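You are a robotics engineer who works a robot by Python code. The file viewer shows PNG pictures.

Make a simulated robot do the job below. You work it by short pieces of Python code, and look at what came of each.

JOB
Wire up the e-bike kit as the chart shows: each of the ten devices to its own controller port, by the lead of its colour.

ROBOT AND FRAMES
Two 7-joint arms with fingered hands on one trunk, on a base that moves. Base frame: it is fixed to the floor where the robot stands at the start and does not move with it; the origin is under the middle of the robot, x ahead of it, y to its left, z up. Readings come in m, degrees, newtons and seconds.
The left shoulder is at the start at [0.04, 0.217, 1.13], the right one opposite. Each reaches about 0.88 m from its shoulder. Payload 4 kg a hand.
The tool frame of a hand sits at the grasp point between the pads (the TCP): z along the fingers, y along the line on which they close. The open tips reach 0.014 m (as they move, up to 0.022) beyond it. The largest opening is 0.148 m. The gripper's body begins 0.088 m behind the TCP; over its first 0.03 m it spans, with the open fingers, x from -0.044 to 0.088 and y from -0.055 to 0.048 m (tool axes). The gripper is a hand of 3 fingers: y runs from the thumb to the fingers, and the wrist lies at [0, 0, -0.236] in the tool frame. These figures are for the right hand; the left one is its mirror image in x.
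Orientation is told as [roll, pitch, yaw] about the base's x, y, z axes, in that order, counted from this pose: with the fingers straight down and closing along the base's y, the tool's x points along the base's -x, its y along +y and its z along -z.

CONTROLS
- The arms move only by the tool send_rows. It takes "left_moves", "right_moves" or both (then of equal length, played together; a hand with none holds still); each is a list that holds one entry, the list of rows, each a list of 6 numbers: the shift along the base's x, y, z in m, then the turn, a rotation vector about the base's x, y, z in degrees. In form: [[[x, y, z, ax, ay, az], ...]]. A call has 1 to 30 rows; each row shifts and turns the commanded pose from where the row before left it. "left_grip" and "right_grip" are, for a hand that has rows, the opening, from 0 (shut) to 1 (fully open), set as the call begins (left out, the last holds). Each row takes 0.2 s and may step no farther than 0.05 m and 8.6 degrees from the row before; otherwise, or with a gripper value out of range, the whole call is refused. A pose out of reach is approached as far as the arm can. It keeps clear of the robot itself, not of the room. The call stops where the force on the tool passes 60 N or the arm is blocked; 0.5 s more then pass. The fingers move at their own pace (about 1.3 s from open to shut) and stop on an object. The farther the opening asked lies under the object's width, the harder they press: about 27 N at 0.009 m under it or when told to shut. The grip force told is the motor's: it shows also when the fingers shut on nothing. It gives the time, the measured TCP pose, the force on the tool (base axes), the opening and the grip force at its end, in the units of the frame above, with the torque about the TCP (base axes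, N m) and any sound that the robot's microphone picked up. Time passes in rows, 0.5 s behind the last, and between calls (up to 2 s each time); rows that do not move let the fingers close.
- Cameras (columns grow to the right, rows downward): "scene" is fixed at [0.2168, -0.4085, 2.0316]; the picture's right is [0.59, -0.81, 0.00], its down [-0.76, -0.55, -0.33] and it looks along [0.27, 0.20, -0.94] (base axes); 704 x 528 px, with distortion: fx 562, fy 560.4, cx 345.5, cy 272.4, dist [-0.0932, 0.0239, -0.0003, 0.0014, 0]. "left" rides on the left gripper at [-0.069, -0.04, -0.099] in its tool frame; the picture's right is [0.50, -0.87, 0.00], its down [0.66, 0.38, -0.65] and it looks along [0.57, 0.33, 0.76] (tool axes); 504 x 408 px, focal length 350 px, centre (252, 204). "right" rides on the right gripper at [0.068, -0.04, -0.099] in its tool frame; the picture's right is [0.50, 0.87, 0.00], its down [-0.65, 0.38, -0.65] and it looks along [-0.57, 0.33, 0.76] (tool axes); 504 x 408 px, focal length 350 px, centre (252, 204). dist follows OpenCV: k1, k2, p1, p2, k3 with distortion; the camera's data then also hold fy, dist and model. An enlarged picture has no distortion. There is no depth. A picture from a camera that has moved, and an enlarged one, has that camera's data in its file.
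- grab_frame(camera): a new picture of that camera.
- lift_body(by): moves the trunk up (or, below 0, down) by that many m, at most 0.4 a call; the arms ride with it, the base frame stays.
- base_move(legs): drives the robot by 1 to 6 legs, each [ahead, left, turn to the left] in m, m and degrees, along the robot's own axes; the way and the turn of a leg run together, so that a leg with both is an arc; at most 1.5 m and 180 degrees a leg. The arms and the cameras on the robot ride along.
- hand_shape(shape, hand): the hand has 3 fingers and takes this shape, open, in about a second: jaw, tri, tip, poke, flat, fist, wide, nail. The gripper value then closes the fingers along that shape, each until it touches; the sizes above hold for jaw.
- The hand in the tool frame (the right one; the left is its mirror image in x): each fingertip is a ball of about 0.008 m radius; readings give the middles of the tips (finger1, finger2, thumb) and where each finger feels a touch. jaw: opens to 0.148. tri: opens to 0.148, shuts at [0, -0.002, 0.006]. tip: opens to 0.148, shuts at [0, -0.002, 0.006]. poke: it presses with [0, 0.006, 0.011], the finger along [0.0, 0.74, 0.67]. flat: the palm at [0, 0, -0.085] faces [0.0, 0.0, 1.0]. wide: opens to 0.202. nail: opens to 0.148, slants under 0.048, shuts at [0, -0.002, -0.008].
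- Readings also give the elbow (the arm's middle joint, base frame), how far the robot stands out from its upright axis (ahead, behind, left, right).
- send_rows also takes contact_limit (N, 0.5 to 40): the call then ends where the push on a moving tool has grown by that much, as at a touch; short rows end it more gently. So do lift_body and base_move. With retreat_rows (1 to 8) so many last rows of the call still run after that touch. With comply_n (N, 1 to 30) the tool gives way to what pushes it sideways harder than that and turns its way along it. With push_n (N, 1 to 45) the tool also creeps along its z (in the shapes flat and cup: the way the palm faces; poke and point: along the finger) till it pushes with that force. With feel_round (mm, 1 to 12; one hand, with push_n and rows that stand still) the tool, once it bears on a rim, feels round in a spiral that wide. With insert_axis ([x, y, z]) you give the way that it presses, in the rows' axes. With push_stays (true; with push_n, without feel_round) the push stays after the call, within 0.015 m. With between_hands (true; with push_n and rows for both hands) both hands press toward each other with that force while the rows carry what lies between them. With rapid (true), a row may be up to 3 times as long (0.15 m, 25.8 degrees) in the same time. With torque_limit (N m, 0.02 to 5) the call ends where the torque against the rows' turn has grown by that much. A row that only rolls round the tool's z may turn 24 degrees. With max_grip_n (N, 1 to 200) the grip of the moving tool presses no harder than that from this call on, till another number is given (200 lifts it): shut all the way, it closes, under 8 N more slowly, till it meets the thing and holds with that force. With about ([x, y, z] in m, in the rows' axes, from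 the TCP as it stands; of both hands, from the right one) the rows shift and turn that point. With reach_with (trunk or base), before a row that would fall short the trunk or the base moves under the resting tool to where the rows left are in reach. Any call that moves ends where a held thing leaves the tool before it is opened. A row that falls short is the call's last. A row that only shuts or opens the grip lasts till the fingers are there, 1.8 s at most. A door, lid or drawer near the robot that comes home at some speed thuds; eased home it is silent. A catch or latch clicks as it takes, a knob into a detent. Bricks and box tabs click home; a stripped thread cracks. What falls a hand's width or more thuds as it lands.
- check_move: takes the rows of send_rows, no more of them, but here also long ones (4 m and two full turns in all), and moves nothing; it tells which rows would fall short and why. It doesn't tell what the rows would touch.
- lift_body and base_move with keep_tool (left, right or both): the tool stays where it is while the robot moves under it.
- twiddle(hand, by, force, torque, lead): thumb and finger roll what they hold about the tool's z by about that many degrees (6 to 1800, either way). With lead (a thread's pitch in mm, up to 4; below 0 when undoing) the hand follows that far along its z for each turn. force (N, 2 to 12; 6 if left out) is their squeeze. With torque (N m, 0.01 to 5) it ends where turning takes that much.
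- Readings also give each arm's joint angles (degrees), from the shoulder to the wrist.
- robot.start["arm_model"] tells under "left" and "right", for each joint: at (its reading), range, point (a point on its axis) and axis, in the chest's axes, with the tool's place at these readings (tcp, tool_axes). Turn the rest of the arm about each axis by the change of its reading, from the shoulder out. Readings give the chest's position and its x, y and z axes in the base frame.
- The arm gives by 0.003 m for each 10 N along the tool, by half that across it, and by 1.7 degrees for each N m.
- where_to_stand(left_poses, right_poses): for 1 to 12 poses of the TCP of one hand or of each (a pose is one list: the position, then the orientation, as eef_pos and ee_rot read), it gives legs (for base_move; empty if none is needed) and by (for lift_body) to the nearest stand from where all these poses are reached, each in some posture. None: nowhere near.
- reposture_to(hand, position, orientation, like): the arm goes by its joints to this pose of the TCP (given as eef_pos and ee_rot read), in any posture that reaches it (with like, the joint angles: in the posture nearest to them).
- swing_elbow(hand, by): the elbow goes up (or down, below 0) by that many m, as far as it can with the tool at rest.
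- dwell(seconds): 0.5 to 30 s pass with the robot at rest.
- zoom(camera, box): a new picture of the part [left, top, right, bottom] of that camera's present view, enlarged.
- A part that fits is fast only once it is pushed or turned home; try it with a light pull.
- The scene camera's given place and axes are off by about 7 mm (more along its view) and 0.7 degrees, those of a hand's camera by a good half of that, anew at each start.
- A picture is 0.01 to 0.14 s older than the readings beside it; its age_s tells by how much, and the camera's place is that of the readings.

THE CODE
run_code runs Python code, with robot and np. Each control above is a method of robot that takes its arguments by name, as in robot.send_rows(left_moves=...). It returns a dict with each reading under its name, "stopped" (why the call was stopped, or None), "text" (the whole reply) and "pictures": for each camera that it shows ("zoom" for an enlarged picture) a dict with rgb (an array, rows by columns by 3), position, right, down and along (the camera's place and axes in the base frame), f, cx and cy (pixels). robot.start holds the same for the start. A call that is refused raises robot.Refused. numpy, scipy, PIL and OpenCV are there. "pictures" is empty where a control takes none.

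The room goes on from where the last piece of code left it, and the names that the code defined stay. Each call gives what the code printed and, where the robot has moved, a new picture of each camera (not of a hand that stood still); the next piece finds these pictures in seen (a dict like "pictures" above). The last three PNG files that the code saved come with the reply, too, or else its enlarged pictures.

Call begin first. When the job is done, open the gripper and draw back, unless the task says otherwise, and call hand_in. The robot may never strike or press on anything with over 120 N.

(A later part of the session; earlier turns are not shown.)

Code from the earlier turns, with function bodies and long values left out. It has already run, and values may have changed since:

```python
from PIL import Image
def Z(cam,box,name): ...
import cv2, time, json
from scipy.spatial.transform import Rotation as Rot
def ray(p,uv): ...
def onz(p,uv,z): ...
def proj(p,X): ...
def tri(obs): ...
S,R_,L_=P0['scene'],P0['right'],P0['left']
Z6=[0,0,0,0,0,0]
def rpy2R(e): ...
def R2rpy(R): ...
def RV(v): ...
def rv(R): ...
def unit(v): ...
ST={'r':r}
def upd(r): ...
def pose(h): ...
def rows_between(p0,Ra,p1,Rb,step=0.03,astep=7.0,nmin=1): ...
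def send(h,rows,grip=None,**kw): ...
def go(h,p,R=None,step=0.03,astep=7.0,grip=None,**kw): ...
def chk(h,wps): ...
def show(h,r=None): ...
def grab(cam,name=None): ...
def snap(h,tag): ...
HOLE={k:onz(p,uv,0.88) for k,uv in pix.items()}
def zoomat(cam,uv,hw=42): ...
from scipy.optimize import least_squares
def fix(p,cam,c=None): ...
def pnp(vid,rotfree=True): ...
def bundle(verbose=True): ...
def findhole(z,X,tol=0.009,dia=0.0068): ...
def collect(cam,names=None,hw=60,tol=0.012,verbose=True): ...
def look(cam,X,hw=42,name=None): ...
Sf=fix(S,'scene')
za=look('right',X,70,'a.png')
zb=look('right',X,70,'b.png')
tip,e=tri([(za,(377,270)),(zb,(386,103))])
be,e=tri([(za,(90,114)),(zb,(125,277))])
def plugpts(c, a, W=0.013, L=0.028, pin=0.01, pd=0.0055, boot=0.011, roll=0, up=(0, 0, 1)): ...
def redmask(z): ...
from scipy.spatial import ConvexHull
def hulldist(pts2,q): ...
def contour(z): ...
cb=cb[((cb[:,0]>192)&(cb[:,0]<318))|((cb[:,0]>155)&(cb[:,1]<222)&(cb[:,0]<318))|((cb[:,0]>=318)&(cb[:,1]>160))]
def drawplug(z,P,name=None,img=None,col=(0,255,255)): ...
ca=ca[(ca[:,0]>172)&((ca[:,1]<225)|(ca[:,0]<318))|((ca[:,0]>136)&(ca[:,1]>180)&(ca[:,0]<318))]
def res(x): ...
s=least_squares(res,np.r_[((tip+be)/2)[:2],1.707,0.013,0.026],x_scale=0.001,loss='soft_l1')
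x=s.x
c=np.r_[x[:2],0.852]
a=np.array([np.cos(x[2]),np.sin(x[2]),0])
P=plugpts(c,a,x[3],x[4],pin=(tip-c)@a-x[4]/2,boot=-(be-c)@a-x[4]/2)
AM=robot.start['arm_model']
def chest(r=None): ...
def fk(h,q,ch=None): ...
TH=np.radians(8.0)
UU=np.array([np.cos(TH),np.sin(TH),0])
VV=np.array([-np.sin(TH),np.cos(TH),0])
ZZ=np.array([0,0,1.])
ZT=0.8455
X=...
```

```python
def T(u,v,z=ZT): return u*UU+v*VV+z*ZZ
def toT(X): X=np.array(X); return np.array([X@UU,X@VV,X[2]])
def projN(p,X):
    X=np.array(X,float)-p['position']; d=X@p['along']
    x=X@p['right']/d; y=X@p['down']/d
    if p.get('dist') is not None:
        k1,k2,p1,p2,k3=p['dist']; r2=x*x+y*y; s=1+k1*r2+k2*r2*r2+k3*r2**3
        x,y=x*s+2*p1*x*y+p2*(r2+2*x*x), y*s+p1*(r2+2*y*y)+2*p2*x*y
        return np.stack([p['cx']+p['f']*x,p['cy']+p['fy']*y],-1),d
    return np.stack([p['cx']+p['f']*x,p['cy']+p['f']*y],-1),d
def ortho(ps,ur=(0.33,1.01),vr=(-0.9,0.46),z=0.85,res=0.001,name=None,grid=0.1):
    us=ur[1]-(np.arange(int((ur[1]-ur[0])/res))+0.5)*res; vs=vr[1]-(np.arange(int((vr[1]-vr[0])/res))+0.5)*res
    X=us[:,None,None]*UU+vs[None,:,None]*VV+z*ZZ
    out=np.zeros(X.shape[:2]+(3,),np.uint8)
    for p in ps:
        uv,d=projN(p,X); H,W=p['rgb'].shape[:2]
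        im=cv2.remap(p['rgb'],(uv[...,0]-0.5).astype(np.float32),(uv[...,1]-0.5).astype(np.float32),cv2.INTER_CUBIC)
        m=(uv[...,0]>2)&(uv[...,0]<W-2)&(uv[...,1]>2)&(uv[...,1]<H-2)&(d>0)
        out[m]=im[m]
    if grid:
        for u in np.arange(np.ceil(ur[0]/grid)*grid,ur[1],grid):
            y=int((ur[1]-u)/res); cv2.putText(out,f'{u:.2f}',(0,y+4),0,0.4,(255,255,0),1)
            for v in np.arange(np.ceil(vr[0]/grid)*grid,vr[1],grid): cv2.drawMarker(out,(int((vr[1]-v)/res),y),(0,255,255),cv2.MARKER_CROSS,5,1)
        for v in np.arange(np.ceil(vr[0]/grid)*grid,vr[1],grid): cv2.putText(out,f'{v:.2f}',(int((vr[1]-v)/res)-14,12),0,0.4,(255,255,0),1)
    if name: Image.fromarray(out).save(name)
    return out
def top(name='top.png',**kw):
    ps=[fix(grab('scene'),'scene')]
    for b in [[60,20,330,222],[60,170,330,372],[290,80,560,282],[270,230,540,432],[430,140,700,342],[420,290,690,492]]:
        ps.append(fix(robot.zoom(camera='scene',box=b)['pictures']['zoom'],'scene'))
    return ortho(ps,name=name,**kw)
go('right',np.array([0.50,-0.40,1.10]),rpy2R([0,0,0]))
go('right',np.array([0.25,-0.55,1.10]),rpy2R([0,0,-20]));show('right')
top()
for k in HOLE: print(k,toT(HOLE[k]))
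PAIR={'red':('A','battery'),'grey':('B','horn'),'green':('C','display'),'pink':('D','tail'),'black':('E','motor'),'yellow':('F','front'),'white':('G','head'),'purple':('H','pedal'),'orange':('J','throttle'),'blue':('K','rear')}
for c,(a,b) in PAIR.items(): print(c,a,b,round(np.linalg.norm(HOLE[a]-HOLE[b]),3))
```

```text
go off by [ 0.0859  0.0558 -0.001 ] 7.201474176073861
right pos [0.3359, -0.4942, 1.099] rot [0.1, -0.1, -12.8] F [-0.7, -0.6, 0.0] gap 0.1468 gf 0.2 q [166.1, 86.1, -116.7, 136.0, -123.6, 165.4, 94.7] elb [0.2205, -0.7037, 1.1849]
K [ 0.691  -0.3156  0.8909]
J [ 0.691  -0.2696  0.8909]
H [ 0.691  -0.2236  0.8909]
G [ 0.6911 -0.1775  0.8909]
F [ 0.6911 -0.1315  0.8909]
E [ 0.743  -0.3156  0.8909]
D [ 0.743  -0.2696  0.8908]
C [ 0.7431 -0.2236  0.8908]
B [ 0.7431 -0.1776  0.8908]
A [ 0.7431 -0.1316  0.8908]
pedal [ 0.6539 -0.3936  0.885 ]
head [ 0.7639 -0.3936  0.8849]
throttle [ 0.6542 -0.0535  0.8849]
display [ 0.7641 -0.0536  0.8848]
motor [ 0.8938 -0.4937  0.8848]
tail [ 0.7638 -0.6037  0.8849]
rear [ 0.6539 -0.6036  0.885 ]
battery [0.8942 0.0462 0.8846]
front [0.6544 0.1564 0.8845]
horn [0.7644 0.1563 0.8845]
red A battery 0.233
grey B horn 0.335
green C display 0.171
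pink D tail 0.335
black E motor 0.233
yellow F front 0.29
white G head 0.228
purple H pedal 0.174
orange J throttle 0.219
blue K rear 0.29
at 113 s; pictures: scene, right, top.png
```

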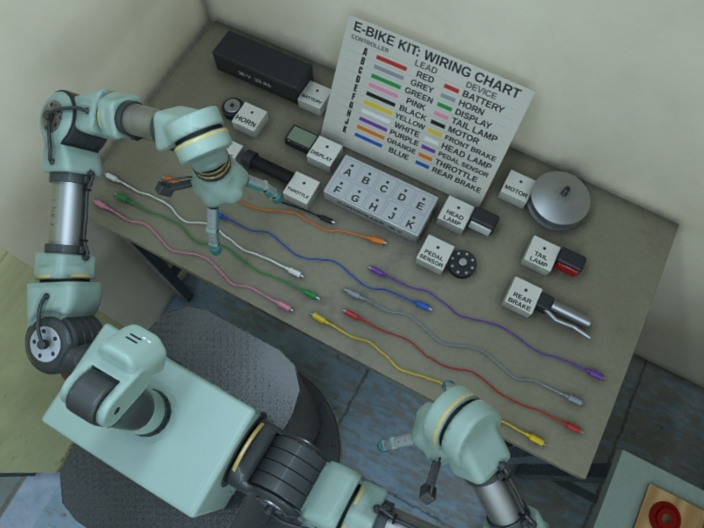

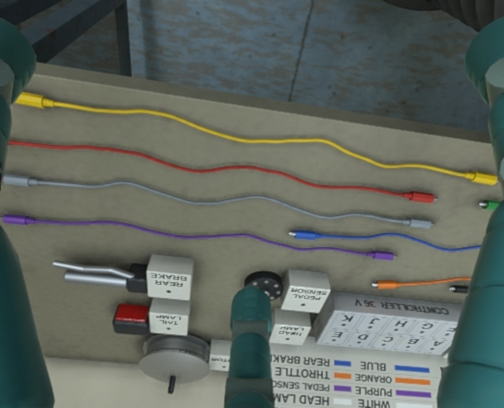

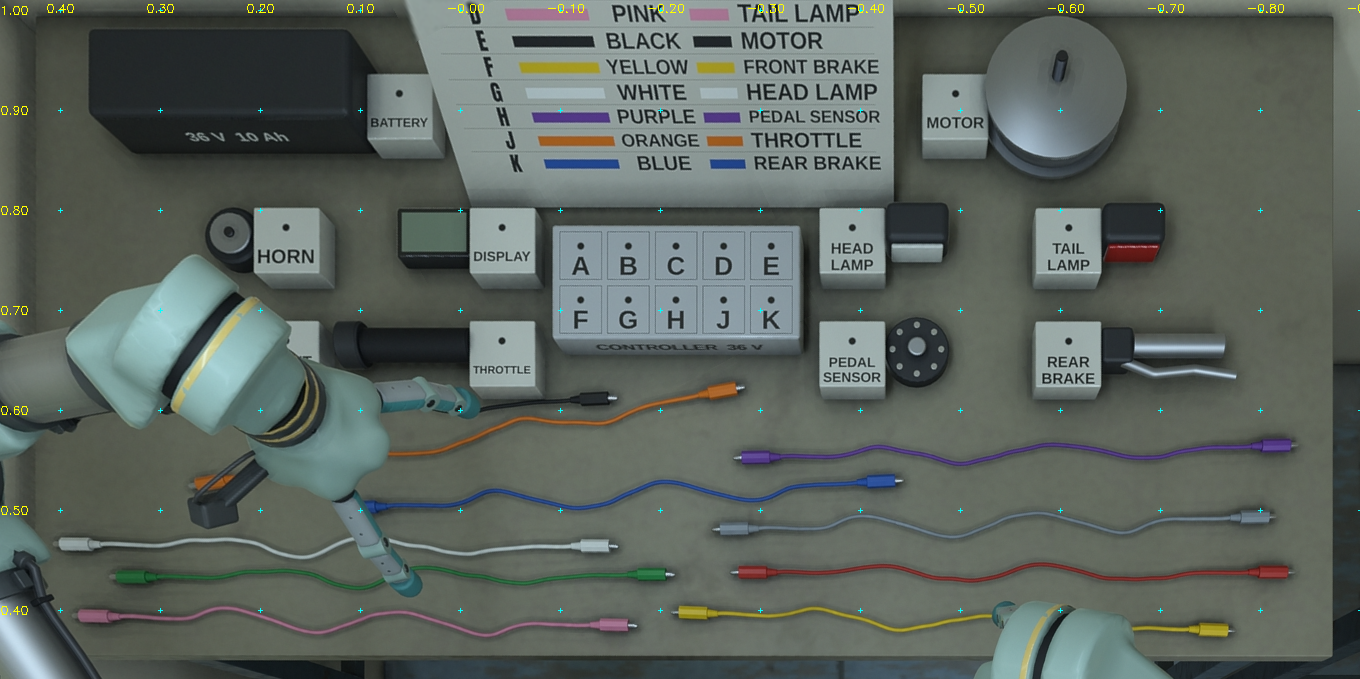

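```python
LIM={h:np.array(AM[h]['range']) for h in AM}
UWALL=0.357; VWALL=0.43
def chest_at(u,v,hd,z=None):
    # hd: heading relative to the table's depth axis
    z=z or ST['r']['chest position'][2]
    return T(u,v,z),Rot.from_euler('z',8+hd,degrees=True).as_matrix()@Rot.from_euler('y',0.24,degrees=True).as_matrix()
def ik(h,p,R,q0,ch=None,iters=60,null=0.0):
    ch=ch or chest(); q=np.array(q0,float); lo,hi=LIM[h].T
    for it in range(iters):
        pp,RR,pts,ax=fk(h,q,ch)
        e=np.r_[p-pp,0.2*Rot.from_matrix(R@RR.T).as_rotvec()]
        if np.linalg.norm(e)<2e-4: return q,True
        J=np.r_[np.cross(ax,pp-pts).T,0.2*ax.T]
        dq=J.T@np.linalg.solve(J@J.T+1e-4*np.eye(6),e)
        m=np.abs(dq).max()
        if m>0.3: dq*=0.3/m
        q=np.clip(q+np.degrees(dq),lo,hi)
    return q,False
def margin(h,q): return np.minimum(q-LIM[h][:,0],LIM[h][:,1]-q)
def qcost(h,q,ch=None):
    ch=ch or chest(); _,_,pts,_=fk(h,q,ch); m=margin(h,q); el=toT(pts[3])
    c=np.sum(np.maximum(0,25-m)**2)/25
    c+=1e4*max(0,1.03-el[2])**2*5+1e5*max(0,el[1]-(VWALL-0.11))**2
    loc=ch[1].T@(pts[3]-ch[0]); sg=1 if h=='left' else -1
    c+=1e4*max(0,0.2-sg*loc[1])**2+100*(el[2]-ch[0][2]-0.08)**2
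    return c
def nullopt(h,p,R,q,ch=None,steps=25):
    ch=ch or chest(); best=(qcost(h,q,ch),q)
    for sg in (1,-1):
        qq=q.copy(); prev=None
        for i in range(steps):
            pp,RR,pts,ax=fk(h,qq,ch); J=np.r_[np.cross(ax,pp-pts).T,0.2*ax.T]; n=np.linalg.svd(J)[2][-1]
            n=n*(sg*np.sign(n[2]+1e-9) if prev is None else np.sign(n@prev)); prev=n
            qn=qq+8*n
            if margin(h,qn).min()<0: break
            qq,ok=ik(h,p,R,qn,ch,10)
            if not ok: break
            c=qcost(h,qq,ch)
            if c<best[0]: best=(c,qq.copy())
    return best
def iksols(h,p,R,ch=None,flip=True):
    ch=ch or chest(); out=[]
    seeds=[[100,35,-85,80,-130,128,q7] for q7 in (-120,0,120)]
    if flip: seeds+=[[100,35,-85,80,q5,-128,q7] for q5 in (-40,60) for q7 in (-120,0,120)]+[[100,35,-85,80,130,128,q7] for q7 in (-120,0,120)]
    for s in seeds:
        q,ok=ik(h,p,R,s,ch,40)
        if not ok: continue
        if any(np.abs(q[4:]-o[2][4:]).max()<40 for o in out): continue
        c,qq=nullopt(h,p,R,q,ch); out.append((c,qq,q))
    out.sort(key=lambda o:o[0]); res=[]
    for c,q,_ in out:
        if not any(np.abs(q-b).max()<15 for _,b in res): res.append((round(c,1),q))
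    return res
def Rpick(a,th):
    a=unit([a[0],a[1],0]); th=np.radians(th); z=a*np.sin(th)-ZZ*np.cos(th); y=-(a*np.cos(th)+ZZ*np.sin(th))
    return np.c_[np.cross(y,z),y,z]
def azv(az): az=np.radians(az); return np.cos(az)*UU+np.sin(az)*VV
def Rins(az,tilt):
    # tool points down and toward azimuth az (0 = away from the robot, 90 = left), thumb underneath
    return Rpick(-azv(az),-tilt)
a_red=np.array([np.cos(1.7165),np.sin(1.7165),0]); c_red=np.array([0.4759,-0.2305,0.852])
t=time.time()
for c,q in iksols('right',c_red,Rpick(a_red,35)): print('pick',c,q.round(0),toT(fk('right',q)[2][3]))
for az in (0,30,-30):
    for c,q in iksols('right',HOLE['A']+[0,0,0.03],Rins(az,25)): print('ins',az,c,q.round(0),toT(fk('right',q)[2][3]))
print(time.time()-t)
```

```text
pick 1.4 [  98.   57. -120.  124.  -90.   43.  -47.] [ 0.3168 -0.6556  1.154 ]
pick 3.4 [ 103.   55. -127.  124.  113.  -38.  152.] [ 0.3227 -0.6495  1.1714]
ins 0 1.0 [  93.    1.  -97.   57. -130.   86. -145.] [ 0.4615 -0.3428  1.1525]
ins 0 1.0 [ 91.   1. -94.  57.  97. -88.  85.] [ 0.4617 -0.3435  1.1447]
ins 0 94.6 [ 67. -11. -32.  57. 152. 122. 171.] [ 0.4328 -0.2778  1.0234]
ins 30 0.0 [ 102.    4. -119.   59.  122.  -58.   38.] [ 0.4566 -0.3637  1.2032]
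ins 30 27.1 [  79.    5.  -66.   59. -149.   96.  170.] [ 0.4575 -0.3695  1.08  ]
ins 30 70.2 [ 65.  -9. -25.  59. 162. 119. 140.] [ 0.4339 -0.2988  1.0134]
ins -30 71.8 [  90.  -10.  -91.   38.   98. -102.  111.] [ 0.45   -0.2696  1.1375]
ins -30 72.5 [  92.  -11.  -96.   38. -139.   99. -130.] [ 0.4499 -0.2692  1.1454]
ins -30 136.9 [  78.  -15.  -50.   38.  164.  118. -152.] [ 0.4402 -0.251   1.0841]
0.9983060359954834
at 113 s; pictures: none, as the robot has not moved
```

```python
def qnow(h): return np.array(ST['r'][h+'_joint angles'])
def poses2rows(h,poses,step=0.04,astep=8.0):
    p0,Ra=pose(h); rows=[]
    for p,R in poses:
        rows+=rows_between(p0,Ra,p,R,step,astep); p0,Ra=np.array(p),R
    return rows
def checkrows(h,poses):
    if len(poses)>30:
        idx=np.unique(np.round(np.linspace(0,len(poses)-1,30)).astype(int)); poses=[poses[i] for i in idx]
    c=chk(h,poses); return ('every row is in reach' in c['text']),c['text'].split('\n')[0]
def jplan(h,p,R,via=(),q1=None,n=None,step=0.035,astep=7.5):
    # orientation follows a joint-space line, position follows a polyline
    q0=qnow(h); p0,Ra=pose(h)
    if q1 is None:
        so=iksols(h,p,R)
        so=sorted(so,key=lambda s:s[0]+np.abs(s[1]-q0)[4:].max()/10+(30 if s[1][5]*q0[5]<0 else 0))
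        q1=so[0][1]
    ss=np.linspace(0,1,61)
    Rs=[fk(h,q0+(q1-q0)*s)[1] for s in ss]
    d0=rv(Ra@Rs[0].T); d1=rv(R@Rs[-1].T)
    Rs=[RV(d0*(1-s)+d1*s)@X for s,X in zip(ss,Rs)]
    W=np.array([p0]+[np.array(v) for v in via]+[np.array(p)]); L=np.r_[0,np.cumsum(np.linalg.norm(np.diff(W,axis=0),axis=1)+1e-9)]
    Ps=np.stack([np.interp(ss*L[-1],L,W[:,i]) for i in range(3)],1)
    out=[];lp,lR=p0,Ra
    for i in range(1,61):
        if i==60 or np.linalg.norm(Ps[i+1]-lp)>step or np.linalg.norm(rv(Rs[i+1]@lR.T))>astep:
            out.append((Ps[i],Rs[i]));lp,lR=Ps[i],Rs[i]
    return out,q1
def jgo(h,p,R,via=(),q1=None,grip=None,force=False,step=0.035,astep=7.5,**kw):
    ps,q1=jplan(h,p,R,via,q1,step=step,astep=astep)
    ok,txt=checkrows(h,ps)
    if not ok:
        print('NOT OK:',txt,'q1',q1.round(0))
        if not force: return False
    r=send(h,poses2rows(h,ps,0.048,8.5),grip,**kw)
    if r['stopped']: return False
    pp,RR=pose(h)
    if np.linalg.norm(pp-p)>0.005 or np.linalg.norm(rv(RR@R.T))>1.5: print('jgo off',pp-p,rv(RR@R.T))
    return True
Rp=Rpick(a_red,35)
def tcp_for_pick(c,a,Rp,back=0.007,hgt=0.008):
    mid=np.array([c[0],c[1],ZT+hgt])-unit([a[0],a[1],0])*back
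    return mid-Rp@np.array([0,0.0081,0.006])
pg=tcp_for_pick(c_red,a_red,Rp)
print(jgo('right',pg+[0,0,0.05],Rp,via=[np.array([0.45,-0.42,1.05])],grip=0.19)); show('right')
print(ST['r']['right_fingertips'])
z=look('right',c_red,90,'a.png'); z2=look('left',c_red,50,'b.png')
```

```text
True
right pos [0.4778, -0.2374, 0.9139] rot [-35.2, -0.1, -171.6] F [-0.2, 0.7, -0.3] gap 0.027 gf 0.0 q [100.5, 61.5, -107.5, 127.4, -87.7, 57.8, -49.2] elb [0.3842, -0.6253, 1.1567]
[[0.0193, 0.0109, 0.0057], [-0.0192, 0.0105, 0.0057], [-0.0002, -0.0222, 0.0059]]
at 121 s; pictures: scene, right, a.png, b.png
```

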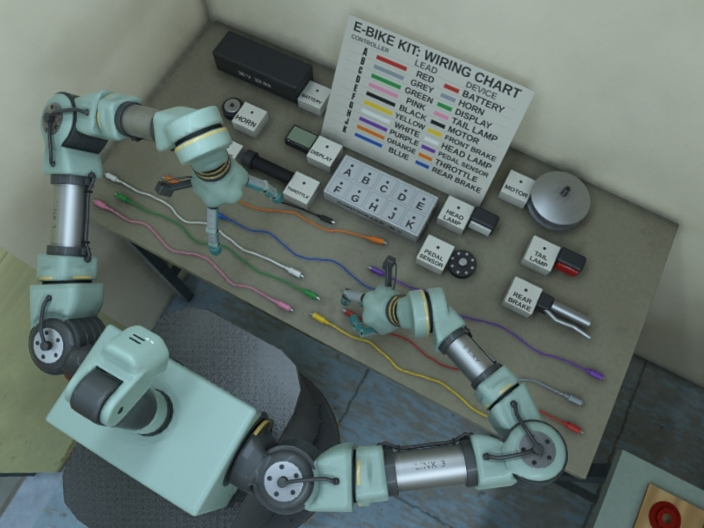

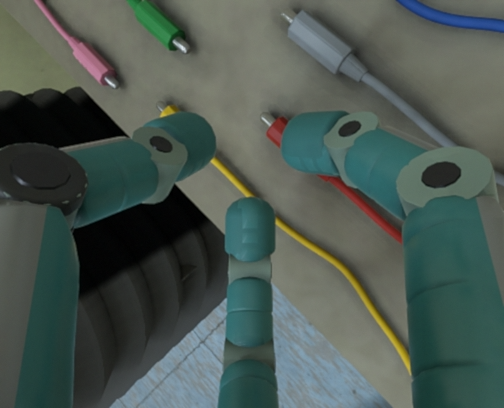

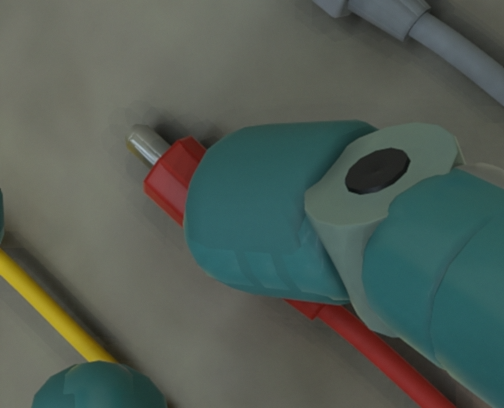

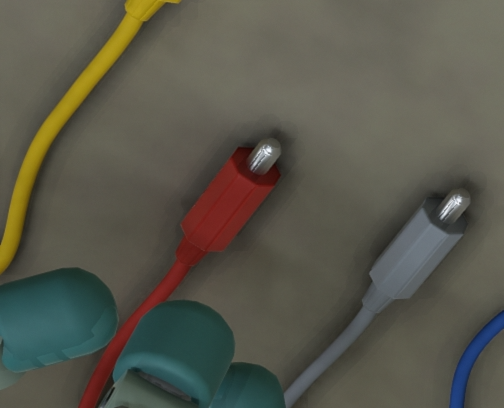

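```python
def tipsW(h,r=None):
    r=r or ST['r']; p,R=np.array(r[h+'_eef_pos']),rpy2R(r[h+'_ee_rot']); return np.array(r[h+'_fingertips'])@R.T+p
go('left',T(0.43,-0.07,1.0),rpy2R([0,0,135]));show('left')
go('right',pg+[0,0,0.015],Rp)
r=send('right',[[0,0,-0.002,0,0,0]]*11,contact_limit=2.5)
show('right');print(tipsW('right'),pg)
print([l for l in r['text'].split('\n') if 'touch' in l or 'sound' in l])
z=look('right',c_red,90,'a.png'); z2=look('left',c_red,60,'b.png')
```

```text
left pos [0.4377, -0.0097, 1.0009] rot [-0.1, -0.4, 135.0] F [0.1, 0.0, 0.1] gap 0.1476 gf 0.1 q [98.4, 26.2, -77.6, 121.8, -118.2, 124.1, 91.7] elb [0.4026, 0.2617, 1.1838]
STOPPED stopped in row 7 (right hand): the force on the tool changed by as much as was asked; the commanded pose now lies on the row's line, as far along as the tool got
right pos [0.4775, -0.2337, 0.8708] rot [-35.2, -0.1, -171.7] F [-0.3, 0.8, 0.8] gap 0.027 gf 0.1 q [96.6, 59.9, -111.7, 126.5, -91.2, 51.3, -47.5] elb [0.3921, -0.6175, 1.1412]
[[ 0.4974 -0.2365  0.8598]
 [ 0.4592 -0.2417  0.8601]
 [ 0.4742 -0.2124  0.8788]] [ 0.4765 -0.2343  0.8631]
['right_touch: [[0.0149, 0.0137, 0.0151], [-0.016, 0.0145, 0.0157], -]']
at 125 s; pictures: scene, right, left, a.png, b.png
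```

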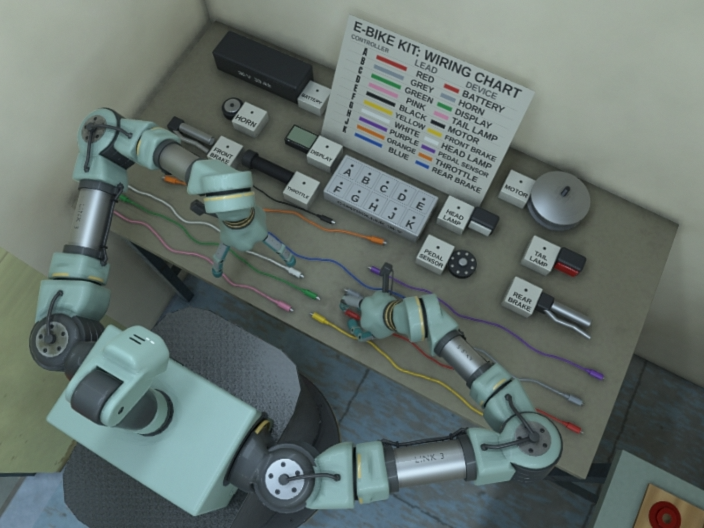

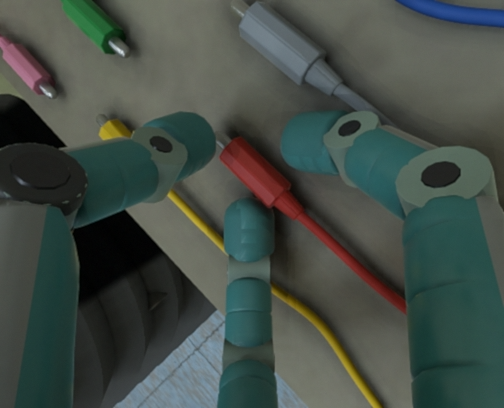

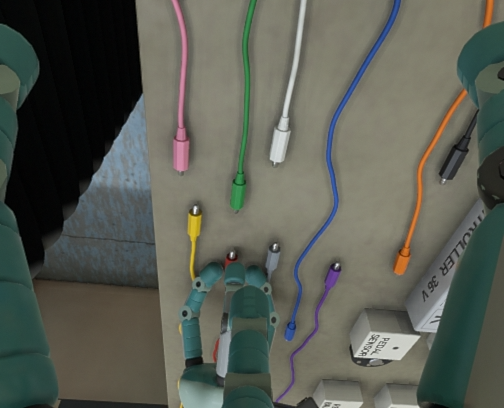

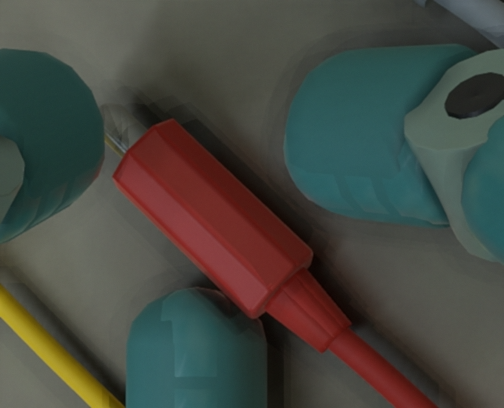

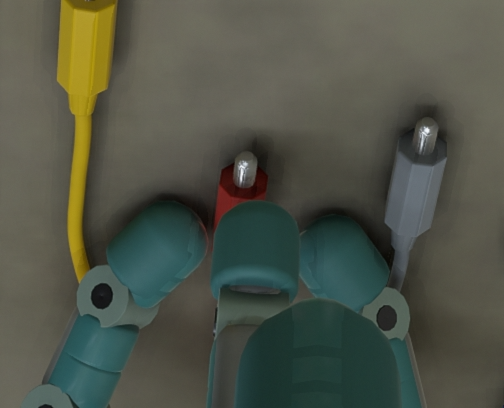

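```python
print(tri([(z,(144,152)),(z2,(243,188))]))
pl=fix(grab('left'),'left'); pr=fix(grab('right'),'right')
def stat(p,uv,n=2):
    a=p['rgb'][uv[1]-n:uv[1]+n+1,uv[0]-n:uv[0]+n+1].reshape(-1,3).mean(0); h=cv2.cvtColor(np.uint8([[a]]),cv2.COLOR_RGB2HSV)[0,0]; return a.round(0),h
for k,uv in dict(pink=(181,155),green=(238,192),white=(279,146),yellow=(194,222),grey=(273,260),blue=(290,331),purple=(333,276),orange=(401,262),black=(452,162),table=(370,150),finger=(10,250),f2=(250,330)).items(): print('L',k,*stat(pl,uv,1))
for k,uv in dict(pink=(22,63),green=(95,22),yellow=(116,130),grey=(282,42),red=(255,172),blue=(440,15),table=(190,80),finger=(305,142),f2=(250,230),f3=(170,150),f4=(30,300)).items(): print('R',k,*stat(pr,uv,2))
for k,uv in dict(grey=(417,190),grey2=(397,190),grey3=(437,190),table=(320,100),shadow=(452,130),yellow=(85,50),finger=(160,250),joint=(85,285),red=(228,205)).items(): print('Lz',k,*stat(z2,uv,2))
for k,uv in dict(red=(210,210),red2=(170,225),table=(200,40),shadow=(235,170),finger=(350,130),joint=(440,170),grey=(490,15)).items(): print('Rz',k,*stat(z,uv,2))
```

```text
(array([ 0.4711, -0.2156,  0.8592]), [0.0005, 0.0005])
L pink [198. 135. 158.] [169  82 198]
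L green [ 57. 136.  80.] [ 68 148 136]
L white [200. 205. 204.] [ 90   6 204]
L yellow [202. 177.  46.] [ 25 198 202]
L grey [119. 128. 136.] [103  30 135]
L blue [ 47.  78. 144.] [111 171 143]
L purple [ 99.  63. 142.] [134 144 142]
L orange [191. 106.  37.] [ 14 207 191]
L black [76. 80. 84.] [107  22  83]
L table [128. 127. 111.] [ 26  34 128]
L finger [42. 71. 64.] [ 82 108  71]
L f2 [43. 66. 57.] [78 90 65]
R pink [160. 104. 122.] [170  90 159]
R green [ 41. 109.  58.] [ 67 159 109]
R yellow [145. 127.  25.] [ 25 211 145]
R grey [113. 126. 134.] [100  40 133]
R red [127.  48.  43.] [  2 169 127]
R blue [ 37.  71. 137.] [110 188 137]
R table [118. 120. 108.] [ 35  24 119]
R finger [ 54. 102. 104.] [ 91 124 103]
R f2 [52. 97. 97.] [ 91 121  97]
R f3 [44. 50. 44.] [60 36 50]
R f4 [63. 74. 67.] [69 35 73]
Lz grey [103. 112. 119.] [102  36 119]
Lz grey2 [ 91.  99. 105.] [104  32 104]
Lz grey3 [90. 95. 95.] [96 13 95]
Lz table [96. 96. 83.] [28 35 96]
Lz shadow [75. 74. 64.] [27 34 74]
Lz yellow [175. 152.  36.] [ 25 202 174]
Lz finger [58. 96. 98.] [ 91 107  98]
Lz joint [ 87. 104.  98.] [ 78  44 104]
Lz red [113.  35.  31.] [  1 187 112]
Rz red [113.  44.  38.] [  2 172 113]
Rz red2 [134.  58.  58.] [  0 146 133]
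Rz table [78. 80. 69.] [36 32 79]
Rz shadow [22. 15. 11.] [ 11 127  22]
Rz finger [48. 91. 92.] [ 91 125  92]
Rz joint [ 85. 106.  99.] [ 80  51 105]
Rz grey [ 92. 102. 107.] [ 99  34 106]
at 125 s; pictures: none, as the robot has not moved
```

```python
DIM=dict(W=0.012,L=0.028,pin=0.010,pd=0.006,boot=0.010,b0=0.0044,b1=0.0029)
def plugpts(c,a,roll=0,up=(0,0,1),D=None):
    D=D or DIM; a=unit(a); s=unit(np.cross(up,a)); t=np.cross(a,s); L=D['L']
    ang=np.radians(22.5+45*np.arange(8)+roll); ring=np.cos(ang)[:,None]*s+np.sin(ang)[:,None]*t
    Rr=D['W']/2/np.cos(np.pi/8); c=np.array(c)
    return dict(front=c+a*L/2+Rr*ring,back=c-a*L/2+Rr*ring,pin0=c+a*L/2+D['pd']/2*ring,pin1=c+a*(L/2+D['pin']-0.002)+D['pd']/2*ring,tip=c+a*(L/2+D['pin'])+D['pd']/4*ring,boot0=c-a*L/2+D['b0']*ring,boot1=c-a*(L/2+D['boot'])+D['b1']*ring)
def hsv(p):
    im=cv2.GaussianBlur(p['rgb'],(0,0),1.0); h=cv2.cvtColor(im,cv2.COLOR_RGB2HSV).astype(int); return h[...,0],h[...,1],h[...,2],im.astype(int)
def cmask(p,col):
    H,S_,V,im=hsv(p)
    tb=(H>18)&(H<50)&(S_<60)&(S_>12); vt=np.percentile(V[tb],70) if tb.sum()>500 else np.median(V)
    if col=='red': m=((H<8)|(H>175))&(S_>95)&(V>35)
    elif col=='pink': m=(H>155)&(H<179)&(S_>40)&(S_<125)
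    elif col=='green': m=(H>56)&(H<76)&(S_>90)
    elif col=='yellow': m=(H>20)&(H<32)&(S_>125)
    elif col=='orange': m=(H>8)&(H<19)&(S_>125)
    elif col=='blue': m=(H>104)&(H<119)&(S_>95)
    elif col=='purple': m=(H>123)&(H<146)&(S_>65)
    elif col=='grey': m=(im[...,2]>=im[...,1]-1)&(im[...,2]>im[...,0]+2)&(S_<65)&(V>0.55*vt)
    elif col=='white': m=(S_<28)&(V>1.15*vt)&(im[...,2]>im[...,0]-10)
    elif col=='black': m=(V<0.72*vt)&(im[...,2]>=im[...,0])&(im[...,2]>=im[...,1]-2)&((S_<70)|(V<25))
    return cv2.morphologyEx(m.astype(np.uint8),cv2.MORPH_OPEN,np.ones((3,3),np.uint8))
def fmask(p):
    H,S_,V,im=hsv(p); m=((H>=77)&(H<98)&(S_>55))|((H>66)&(H<88)&(S_>30)&(S_<70))
    return cv2.morphologyEx(m.astype(np.uint8),cv2.MORPH_OPEN,np.ones((7,7),np.uint8))
def sdpoly(pts2,q):
    hp=cv2.convexHull(pts2.astype(np.float32),returnPoints=False)[:,0]; A=pts2[hp]; B=np.roll(A,-1,0); e=B-A
    n=np.c_[e[:,1],-e[:,0]]/np.linalg.norm(e,axis=1)[:,None]
    if ((A.mean(0)-A)*n).sum(1).mean()>0: n=-n
    return (q@n.T-(A*n).sum(1)).max(1)
def cpts(p,col):
    m=cmask(p,col); f=cv2.dilate(fmask(p),np.ones((9,9),np.uint8)); H,W=m.shape
    cs,_=cv2.findContours(m,cv2.RETR_EXTERNAL,cv2.CHAIN_APPROX_NONE); cs=[c[:,0,:] for c in cs if len(c)>25]
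    if not cs: return np.zeros((0,2)),m
    c=np.vstack(cs); c=c[(f[c[:,1],c[:,0]]==0)&(c[:,0]>1)&(c[:,1]>1)&(c[:,0]<W-2)&(c[:,1]<H-2)]
    return c[::2]+0.5,m
def silres(p,P,q):
    f=lambda *k: projN(p,np.vstack([P[i] for i in k]))[0]
    return np.minimum(sdpoly(f('front','back'),q),sdpoly(f('boot0','boot1'),q))+0.5
def fitsil(views,col,model,x0,sig,thr=(3.0,1.5,0.8)):
    # model(x)->(c,a,roll,up,D); residuals in mm
    C=[cpts(p,col)[0] for p in views]; x=np.array(x0,float); x0=x.copy(); sig=np.array(sig)
    for th in thr:
        c,a,ro,up,D=model(x); P=plugpts(c,a,ro,up,D); Q=[];sc=[]
        for p,q in zip(views,C):
            s=p['f']/((c-p['position'])@p['along'])/1000; sc.append(s)
            if len(q)==0: Q.append(q); continue
            d=silres(p,P,q)/s; D_=D or DIM
            cab=np.vstack([P['boot1']+a*0.0008,P['boot1']-a*0.03]); pin=np.vstack([P['pin0'],P['pin1'],P['tip']])
            k=(np.abs(d)<th)&(sdpoly(projN(p,cab)[0],q)/s>min(0.7,th/2))&(sdpoly(projN(p,pin)[0],q)/s>0.6)
            Q.append(q[k])
        def res(x):
            P=plugpts(*model(x)); return np.concatenate([silres(p,P,q)/s/0.3 for p,q,s in zip(views,Q,sc) if len(q)]+[(x-x0)/sig*3])
        so=least_squares(res,x,x_scale=sig,loss='soft_l1',max_nfev=40,diff_step=None); x=so.x
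    n=len(x); return x,np.abs(so.fun[:-n]).mean()*0.3,[len(q) for q in Q],Q
def overlay(views,P,name,Q=None):
    ims=[]
    for i,p in enumerate(views):
        im=drawplug(p,P)
        if Q is not None:
            for q in Q[i][::2]: im[int(q[1]),int(q[0])]=(255,255,255)
        ims.append(cv2.resize(im,(504,408)) if im.shape[1]!=504 else im)
    Image.fromarray(np.hstack(ims)).save(name)
def m(x):
    D=dict(DIM,W=x[4],L=x[5],b0=x[6],b1=x[7]); return x[:3],np.array([np.cos(x[3]),np.sin(x[3]),0]),0,(0,0,1),D
vs=[za,zb,z,z2]
x,e,n,Q=fitsil(vs,'red',m,[0.4735,-0.230,0.857,1.7165,0.012,0.028,0.0044,0.0029],[0.01,0.01,0.01,0.2,0.003,0.003,0.002,0.002])
print(x,e,n)
P=plugpts(*m(x));overlay(vs[:2],P,'a.png',Q[:2]);overlay(vs[2:],P,'b.png',Q[2:])
```

```text
[ 0.4728 -0.2291  0.8582  1.7126  0.0121  0.0278  0.0042  0.0033] 0.3274763715833474 [200, 230, 234, 48]
at 125 s; pictures: a.png, b.png
```

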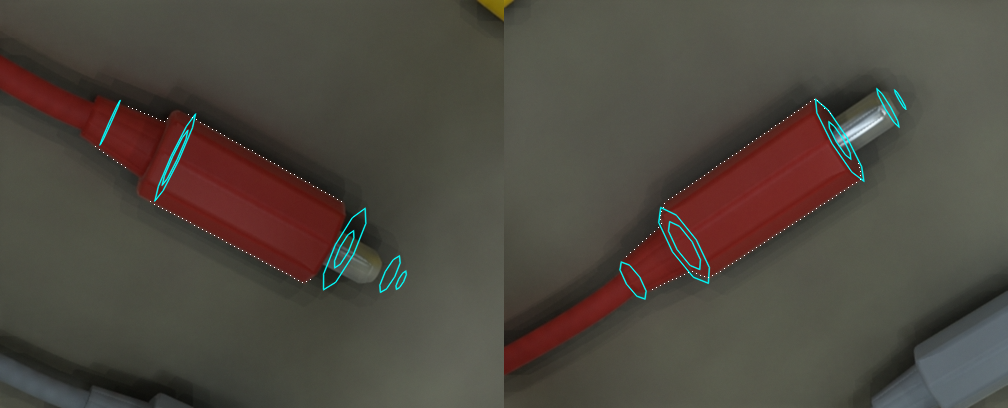

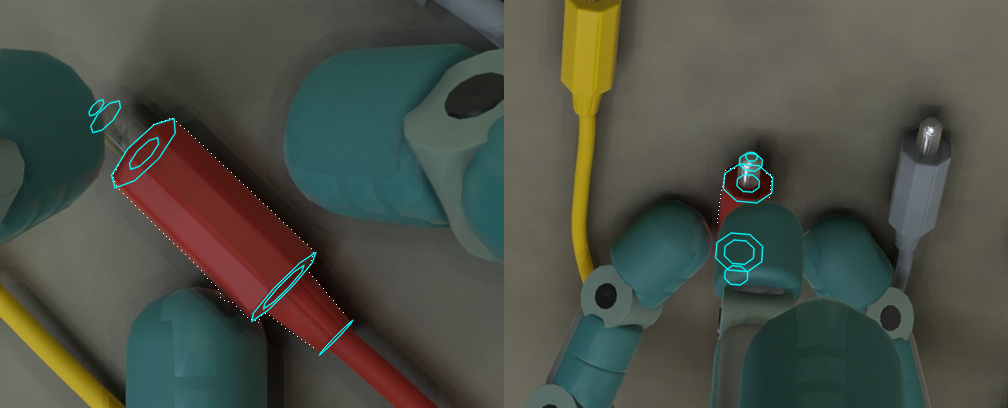

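```python
ZT=0.851; ZP=0.857
def T(u,v,z=None): return u*UU+v*VV+(ZT if z is None else z)*ZZ
def mflat(x): return np.r_[x[:2],ZP],np.array([np.cos(x[2]),np.sin(x[2]),0]),0,(0,0,1),None
x,e,n,Q=fitsil([z,z2],'red',mflat,[0.4728,-0.2291,1.7126],[0.01,0.01,0.2]);print(x,e,n)
c_red,a_red=mflat(x)[:2]
Rp=Rpick(a_red,35); pg=tcp_for_pick(c_red,a_red,Rp,0.007,0.0105);print(pg,pose('right')[0])
send('right',[[0,0,0.003,0,0,0]])
go('right',pg+[0,0,0.003],Rp)
r=send('right',[[0,0,-0.001,0,0,0]]*6,contact_limit=2.0);show('right');print(tipsW('right'))
def info(h,r=None):
    r=r or ST['r']; print('\n'.join(l for l in r['text'].split('\n') if l.startswith(h+'_touch') or l.startswith(h+'_fingertips') or 'sound' in l or 'heard' in l or 'click' in l))
r=send('right',[Z6]*8,grip=0.0,max_grip_n=8);show('right');info('right');print(tipsW('right'))
z=look('right',c_red,90,'a.png'); z2=look('left',c_red,60,'b.png')
```

```text
[ 0.4722 -0.2289  1.6982] 0.17861110209574524 [235, 46]
[ 0.4727 -0.2327  0.8711] [ 0.4775 -0.2337  0.8708]
STOPPED stopped in row 6 (right hand): the force on the tool changed by as much as was asked; the commanded pose now lies on the row's line, as far along as the tool got
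right pos [0.472, -0.2346, 0.8713] rot [-34.8, 0.1, -172.8] F [0.0, 0.4, 1.9] gap 0.028 gf 0.1 q [96.7, 60.4, -111.9, 128.2, -93.7, 50.9, -44.1] elb [0.3918, -0.6185, 1.1401]
[[ 0.4915 -0.2385  0.8601]
 [ 0.4537 -0.2417  0.8604]
 [ 0.4691 -0.2132  0.8791]]
right pos [0.4726, -0.2353, 0.8707] rot [-34.8, 0.1, -172.8] F [-0.02, -0.07, 0.96] gap 0.0043 gf 5.2 q [96.7, 60.4, -111.9, 128.4, -93.8, 50.9, -43.9] elb [0.3915, -0.6189, 1.141]
right_fingertips: [[0.01, 0.0046, 0.0048], [-0.0095, 0.0054, 0.0044], [0.0, -0.0046, 0.0047]]
right_touch: [[0.005, 0.0059, 0.0092], [-0.0055, 0.0048, 0.0085], -]
[[ 0.4827 -0.2351  0.8642]
 [ 0.4634 -0.2384  0.864 ]
 [ 0.4718 -0.2289  0.8695]]
at 131 s; pictures: scene, right, a.png, b.png
```

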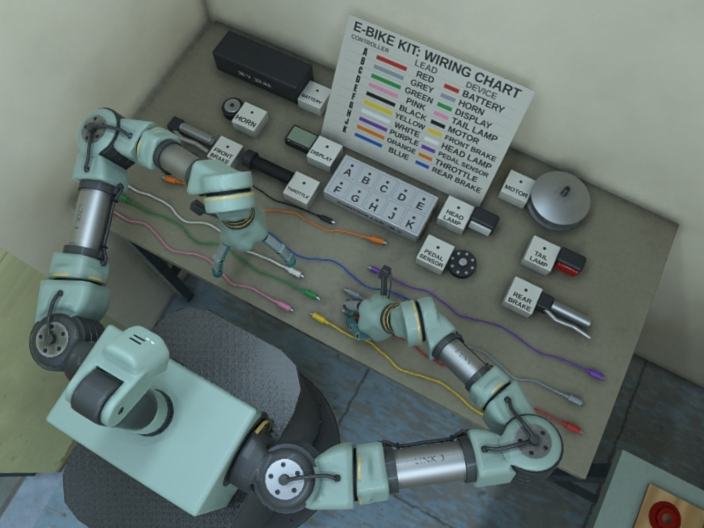

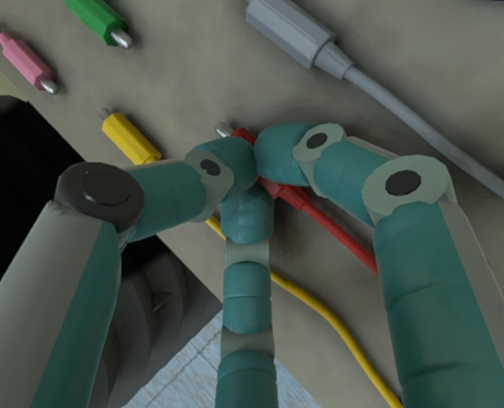

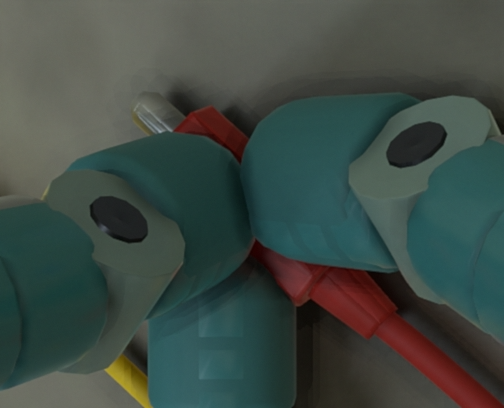

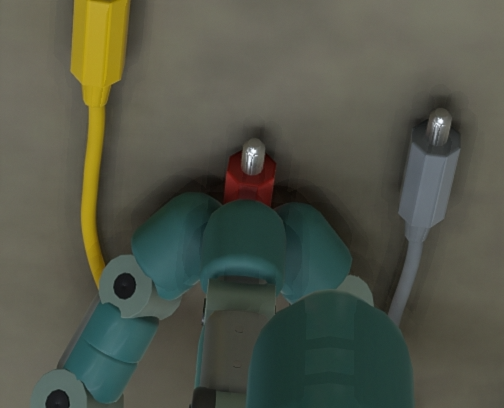

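```python
r=send('right',[Z6]*5,grip=0.085);show('right');info('right')
r=send('right',[[0,0,-0.001,0,0,0]]*7,contact_limit=2.0);show('right');info('right');print(tipsW('right'))
r=send('right',[Z6]*8,grip=0.0,max_grip_n=12);show('right');info('right');print(tipsW('right'))
z=look('right',c_red,90,'a.png')
r=send('right',[[0,0,0.004,0,0,0]]*8+[Z6]*2);show('right');info('right');print(tipsW('right'))
X=tipsW('right').mean(0)
z=look('right',X,90,'b.png'); z2=look('left',X,60,'c.png')
```

```text
right pos [0.4728, -0.2327, 0.8704] rot [-34.8, 0.1, -172.8] F [0.2, -0.04, 0.67] gap 0.0127 gf 0.0 q [96.6, 60.3, -111.9, 128.3, -94.0, 50.8, -43.7] elb [0.39, -0.6181, 1.1425]
right_fingertips: [[0.0128, 0.0064, 0.0058], [-0.0132, 0.0068, 0.006], [-0.0006, -0.0143, 0.0064]]
right_touch: [[0.0064, 0.0082, 0.0081], -, -]
STOPPED stopped in row 5 (right hand): the force on the tool changed by as much as was asked; the commanded pose now lies on the row's line, as far along as the tool got
right pos [0.4723, -0.2358, 0.8682] rot [-34.8, 0.1, -172.8] F [-0.2, 0.2, 3.5] gap 0.0129 gf 0.1 q [96.3, 60.5, -111.9, 128.2, -94.0, 50.8, -44.1] elb [0.3897, -0.6206, 1.1383]
right_fingertips: [[0.0137, 0.0066, 0.0047], [-0.0132, 0.0068, 0.006], [-0.0006, -0.0143, 0.0064]]
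right_touch: [[0.0058, 0.0085, 0.0075], [-0.0069, 0.0086, 0.0081], -]
[[ 0.4862 -0.2368  0.8606]
 [ 0.4595 -0.2396  0.8594]
 [ 0.4698 -0.2206  0.8711]]
right pos [0.4724, -0.2353, 0.8681] rot [-35.0, 0.2, -172.7] F [-0.19, 0.04, 2.53] gap 0.0077 gf 5.2 q [96.4, 60.6, -111.9, 128.2, -93.9, 50.8, -44.2] elb [0.3897, -0.6206, 1.1383]
right_fingertips: [[0.0119, 0.0063, 0.0052], [-0.0112, 0.0048, 0.0051], [0.0001, -0.0086, 0.0052]]
right_touch: [[0.0055, 0.0065, 0.0065], [-0.0044, 0.0062, 0.0077], [0.0003, -0.0062, 0.0122]]
[[ 0.4845 -0.2359  0.8603]
 [ 0.4614 -0.2377  0.8611]
 [ 0.4712 -0.2253  0.8688]]
STOPPED stopped in row 4 (right hand): the held thing left the tool; the commanded pose is now the measured one
right pos [0.4738, -0.2347, 0.876] rot [-34.7, 0.0, -172.7] F [1.5, 0.1, -0.1] gap 0.0066 gf 11.4 q [97.2, 60.8, -111.1, 128.4, -93.2, 52.0, -44.4] elb [0.3867, -0.6179, 1.1417]
right_fingertips: [[0.0115, 0.0041, 0.0043], [-0.0102, 0.0044, 0.0052], [0.0003, -0.0036, 0.003]]
right_touch: [[0.0061, 0.0048, 0.0105], [-0.0049, 0.0047, 0.0107], -]
[[ 0.4853 -0.2342  0.8701]
 [ 0.4638 -0.2366  0.8692]
 [ 0.4735 -0.23    0.8756]]
at 138 s; pictures: scene, right, a.png, b.png, c.png
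```

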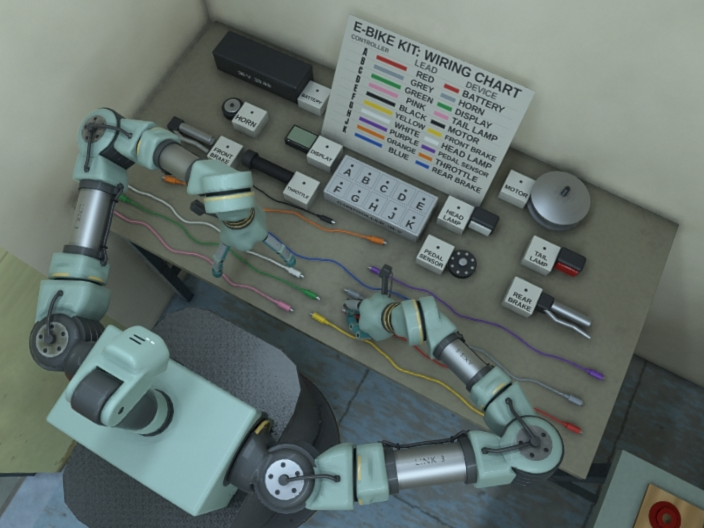

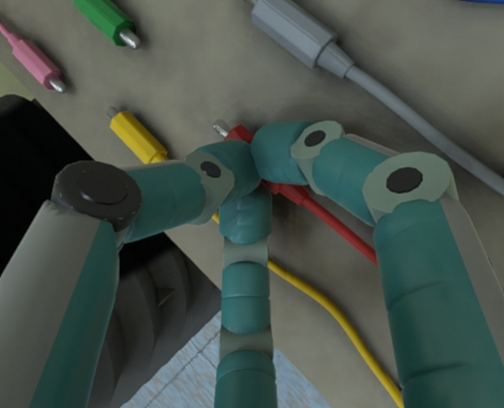

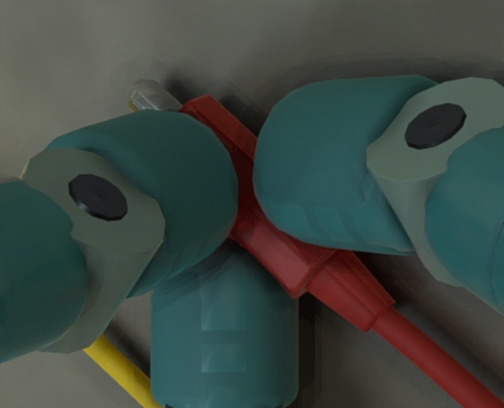

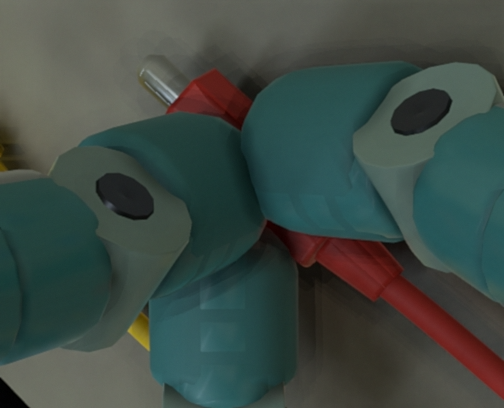

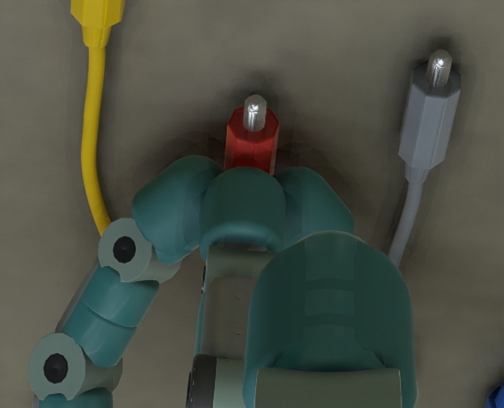

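```python
def mhand(h):
    p,R=pose(h)
    def m(x):
        a=np.array([np.sin(x[4]),-np.cos(x[4])*np.cos(x[3]),np.cos(x[4])*np.sin(x[3])])
        return p+R@x[:3],R@a,np.degrees(x[5]),R@np.array([0,-np.sin(x[3]),-np.cos(x[3])]),None
    return m
def hstr(x): return 'c(mm) %s th %.1f side %.1f roll %.0f'%(np.round(x[:3]*1000,1),*np.degrees(x[3:6]))
def other(h): return 'left' if h=='right' else 'right'
def inhand(h,col,x0,two=True,name='a.png',thr=(4,2.5,1.5,0.8),sig=(0.01,0.01,0.01,0.4,0.2,0.3)):
    upd(robot.dwell(seconds=0.5)); m=mhand(h); c=m(np.array(x0))[0]
    vs=[look(h,c,90)]
    if two:
        o=other(h); po=fix(grab(o),o); d=(c-po['position'])@po['along']
        vs.append(look(o,c,max(42,min(90,0.035*350/d))))
    x,e,n,Q=fitsil(vs,col,m,x0,sig,thr); print(hstr(x),'err',round(e,2),n)
    overlay(vs,plugpts(*m(x)),name,Q); return x
xh=inhand('right','red',[0,0,0.015,np.radians(38),0,0])
r=send('right',[Z6]*6,grip=0.0,max_grip_n=200);show('right');info('right')
xh=inhand('right','red',xh,name='b.png')
r=send('right',[[0,0,0.005,0,0,0]]*10+[Z6]*2);show('right');info('right')
xh=inhand('right','red',xh,name='c.png')
```

```text
c(mm) [-0.9  3.2 15.5] th 34.8 side -2.0 roll 23 err 0.19 [79, 96]
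right pos [0.4739, -0.2348, 0.876] rot [-34.7, 0.1, -172.7] F [-0.03, -0.1, 0.76] gap 0.0 gf 27.1 q [97.2, 60.8, -111.1, 128.4, -93.2, 52.0, -44.5] elb [0.3862, -0.6219, 1.1427]
right_fingertips: [[0.009, 0.0022, 0.007], [-0.0045, 0.0064, 0.0062], [-0.0006, -0.0024, 0.004]]
c(mm) [ 1.7 -0.7 21.7] th 40.3 side -5.1 roll 25 err 0.15 [28, 48]
right pos [0.471, -0.2357, 0.9244] rot [-34.7, 0.0, -172.7] F [0.16, 0.08, -0.12] gap 0.0 gf 27.5 q [102.6, 61.8, -107.3, 129.6, -88.7, 58.3, -45.5] elb [0.3832, -0.6257, 1.1597]
right_fingertips: [[0.0087, 0.002, 0.006], [-0.0037, 0.0074, 0.0064], [0.0002, -0.0003, 0.0036]]
code24:56: RuntimeWarning: Mean of empty slice.
  n=len(x); return x,np.abs(so.fun[:-n]).mean()*0.3,[len(q) for q in Q],Q
numpy/_core/_methods.py:144: RuntimeWarning: invalid value encountered in scalar divide
  ret = ret.dtype.type(ret / rcount)
c(mm) [ 1.7 -0.7 21.7] th 40.3 side -5.1 roll 25 err nan [0, 0]
at 148 s; pictures: scene, right, a.png, b.png, c.png
```

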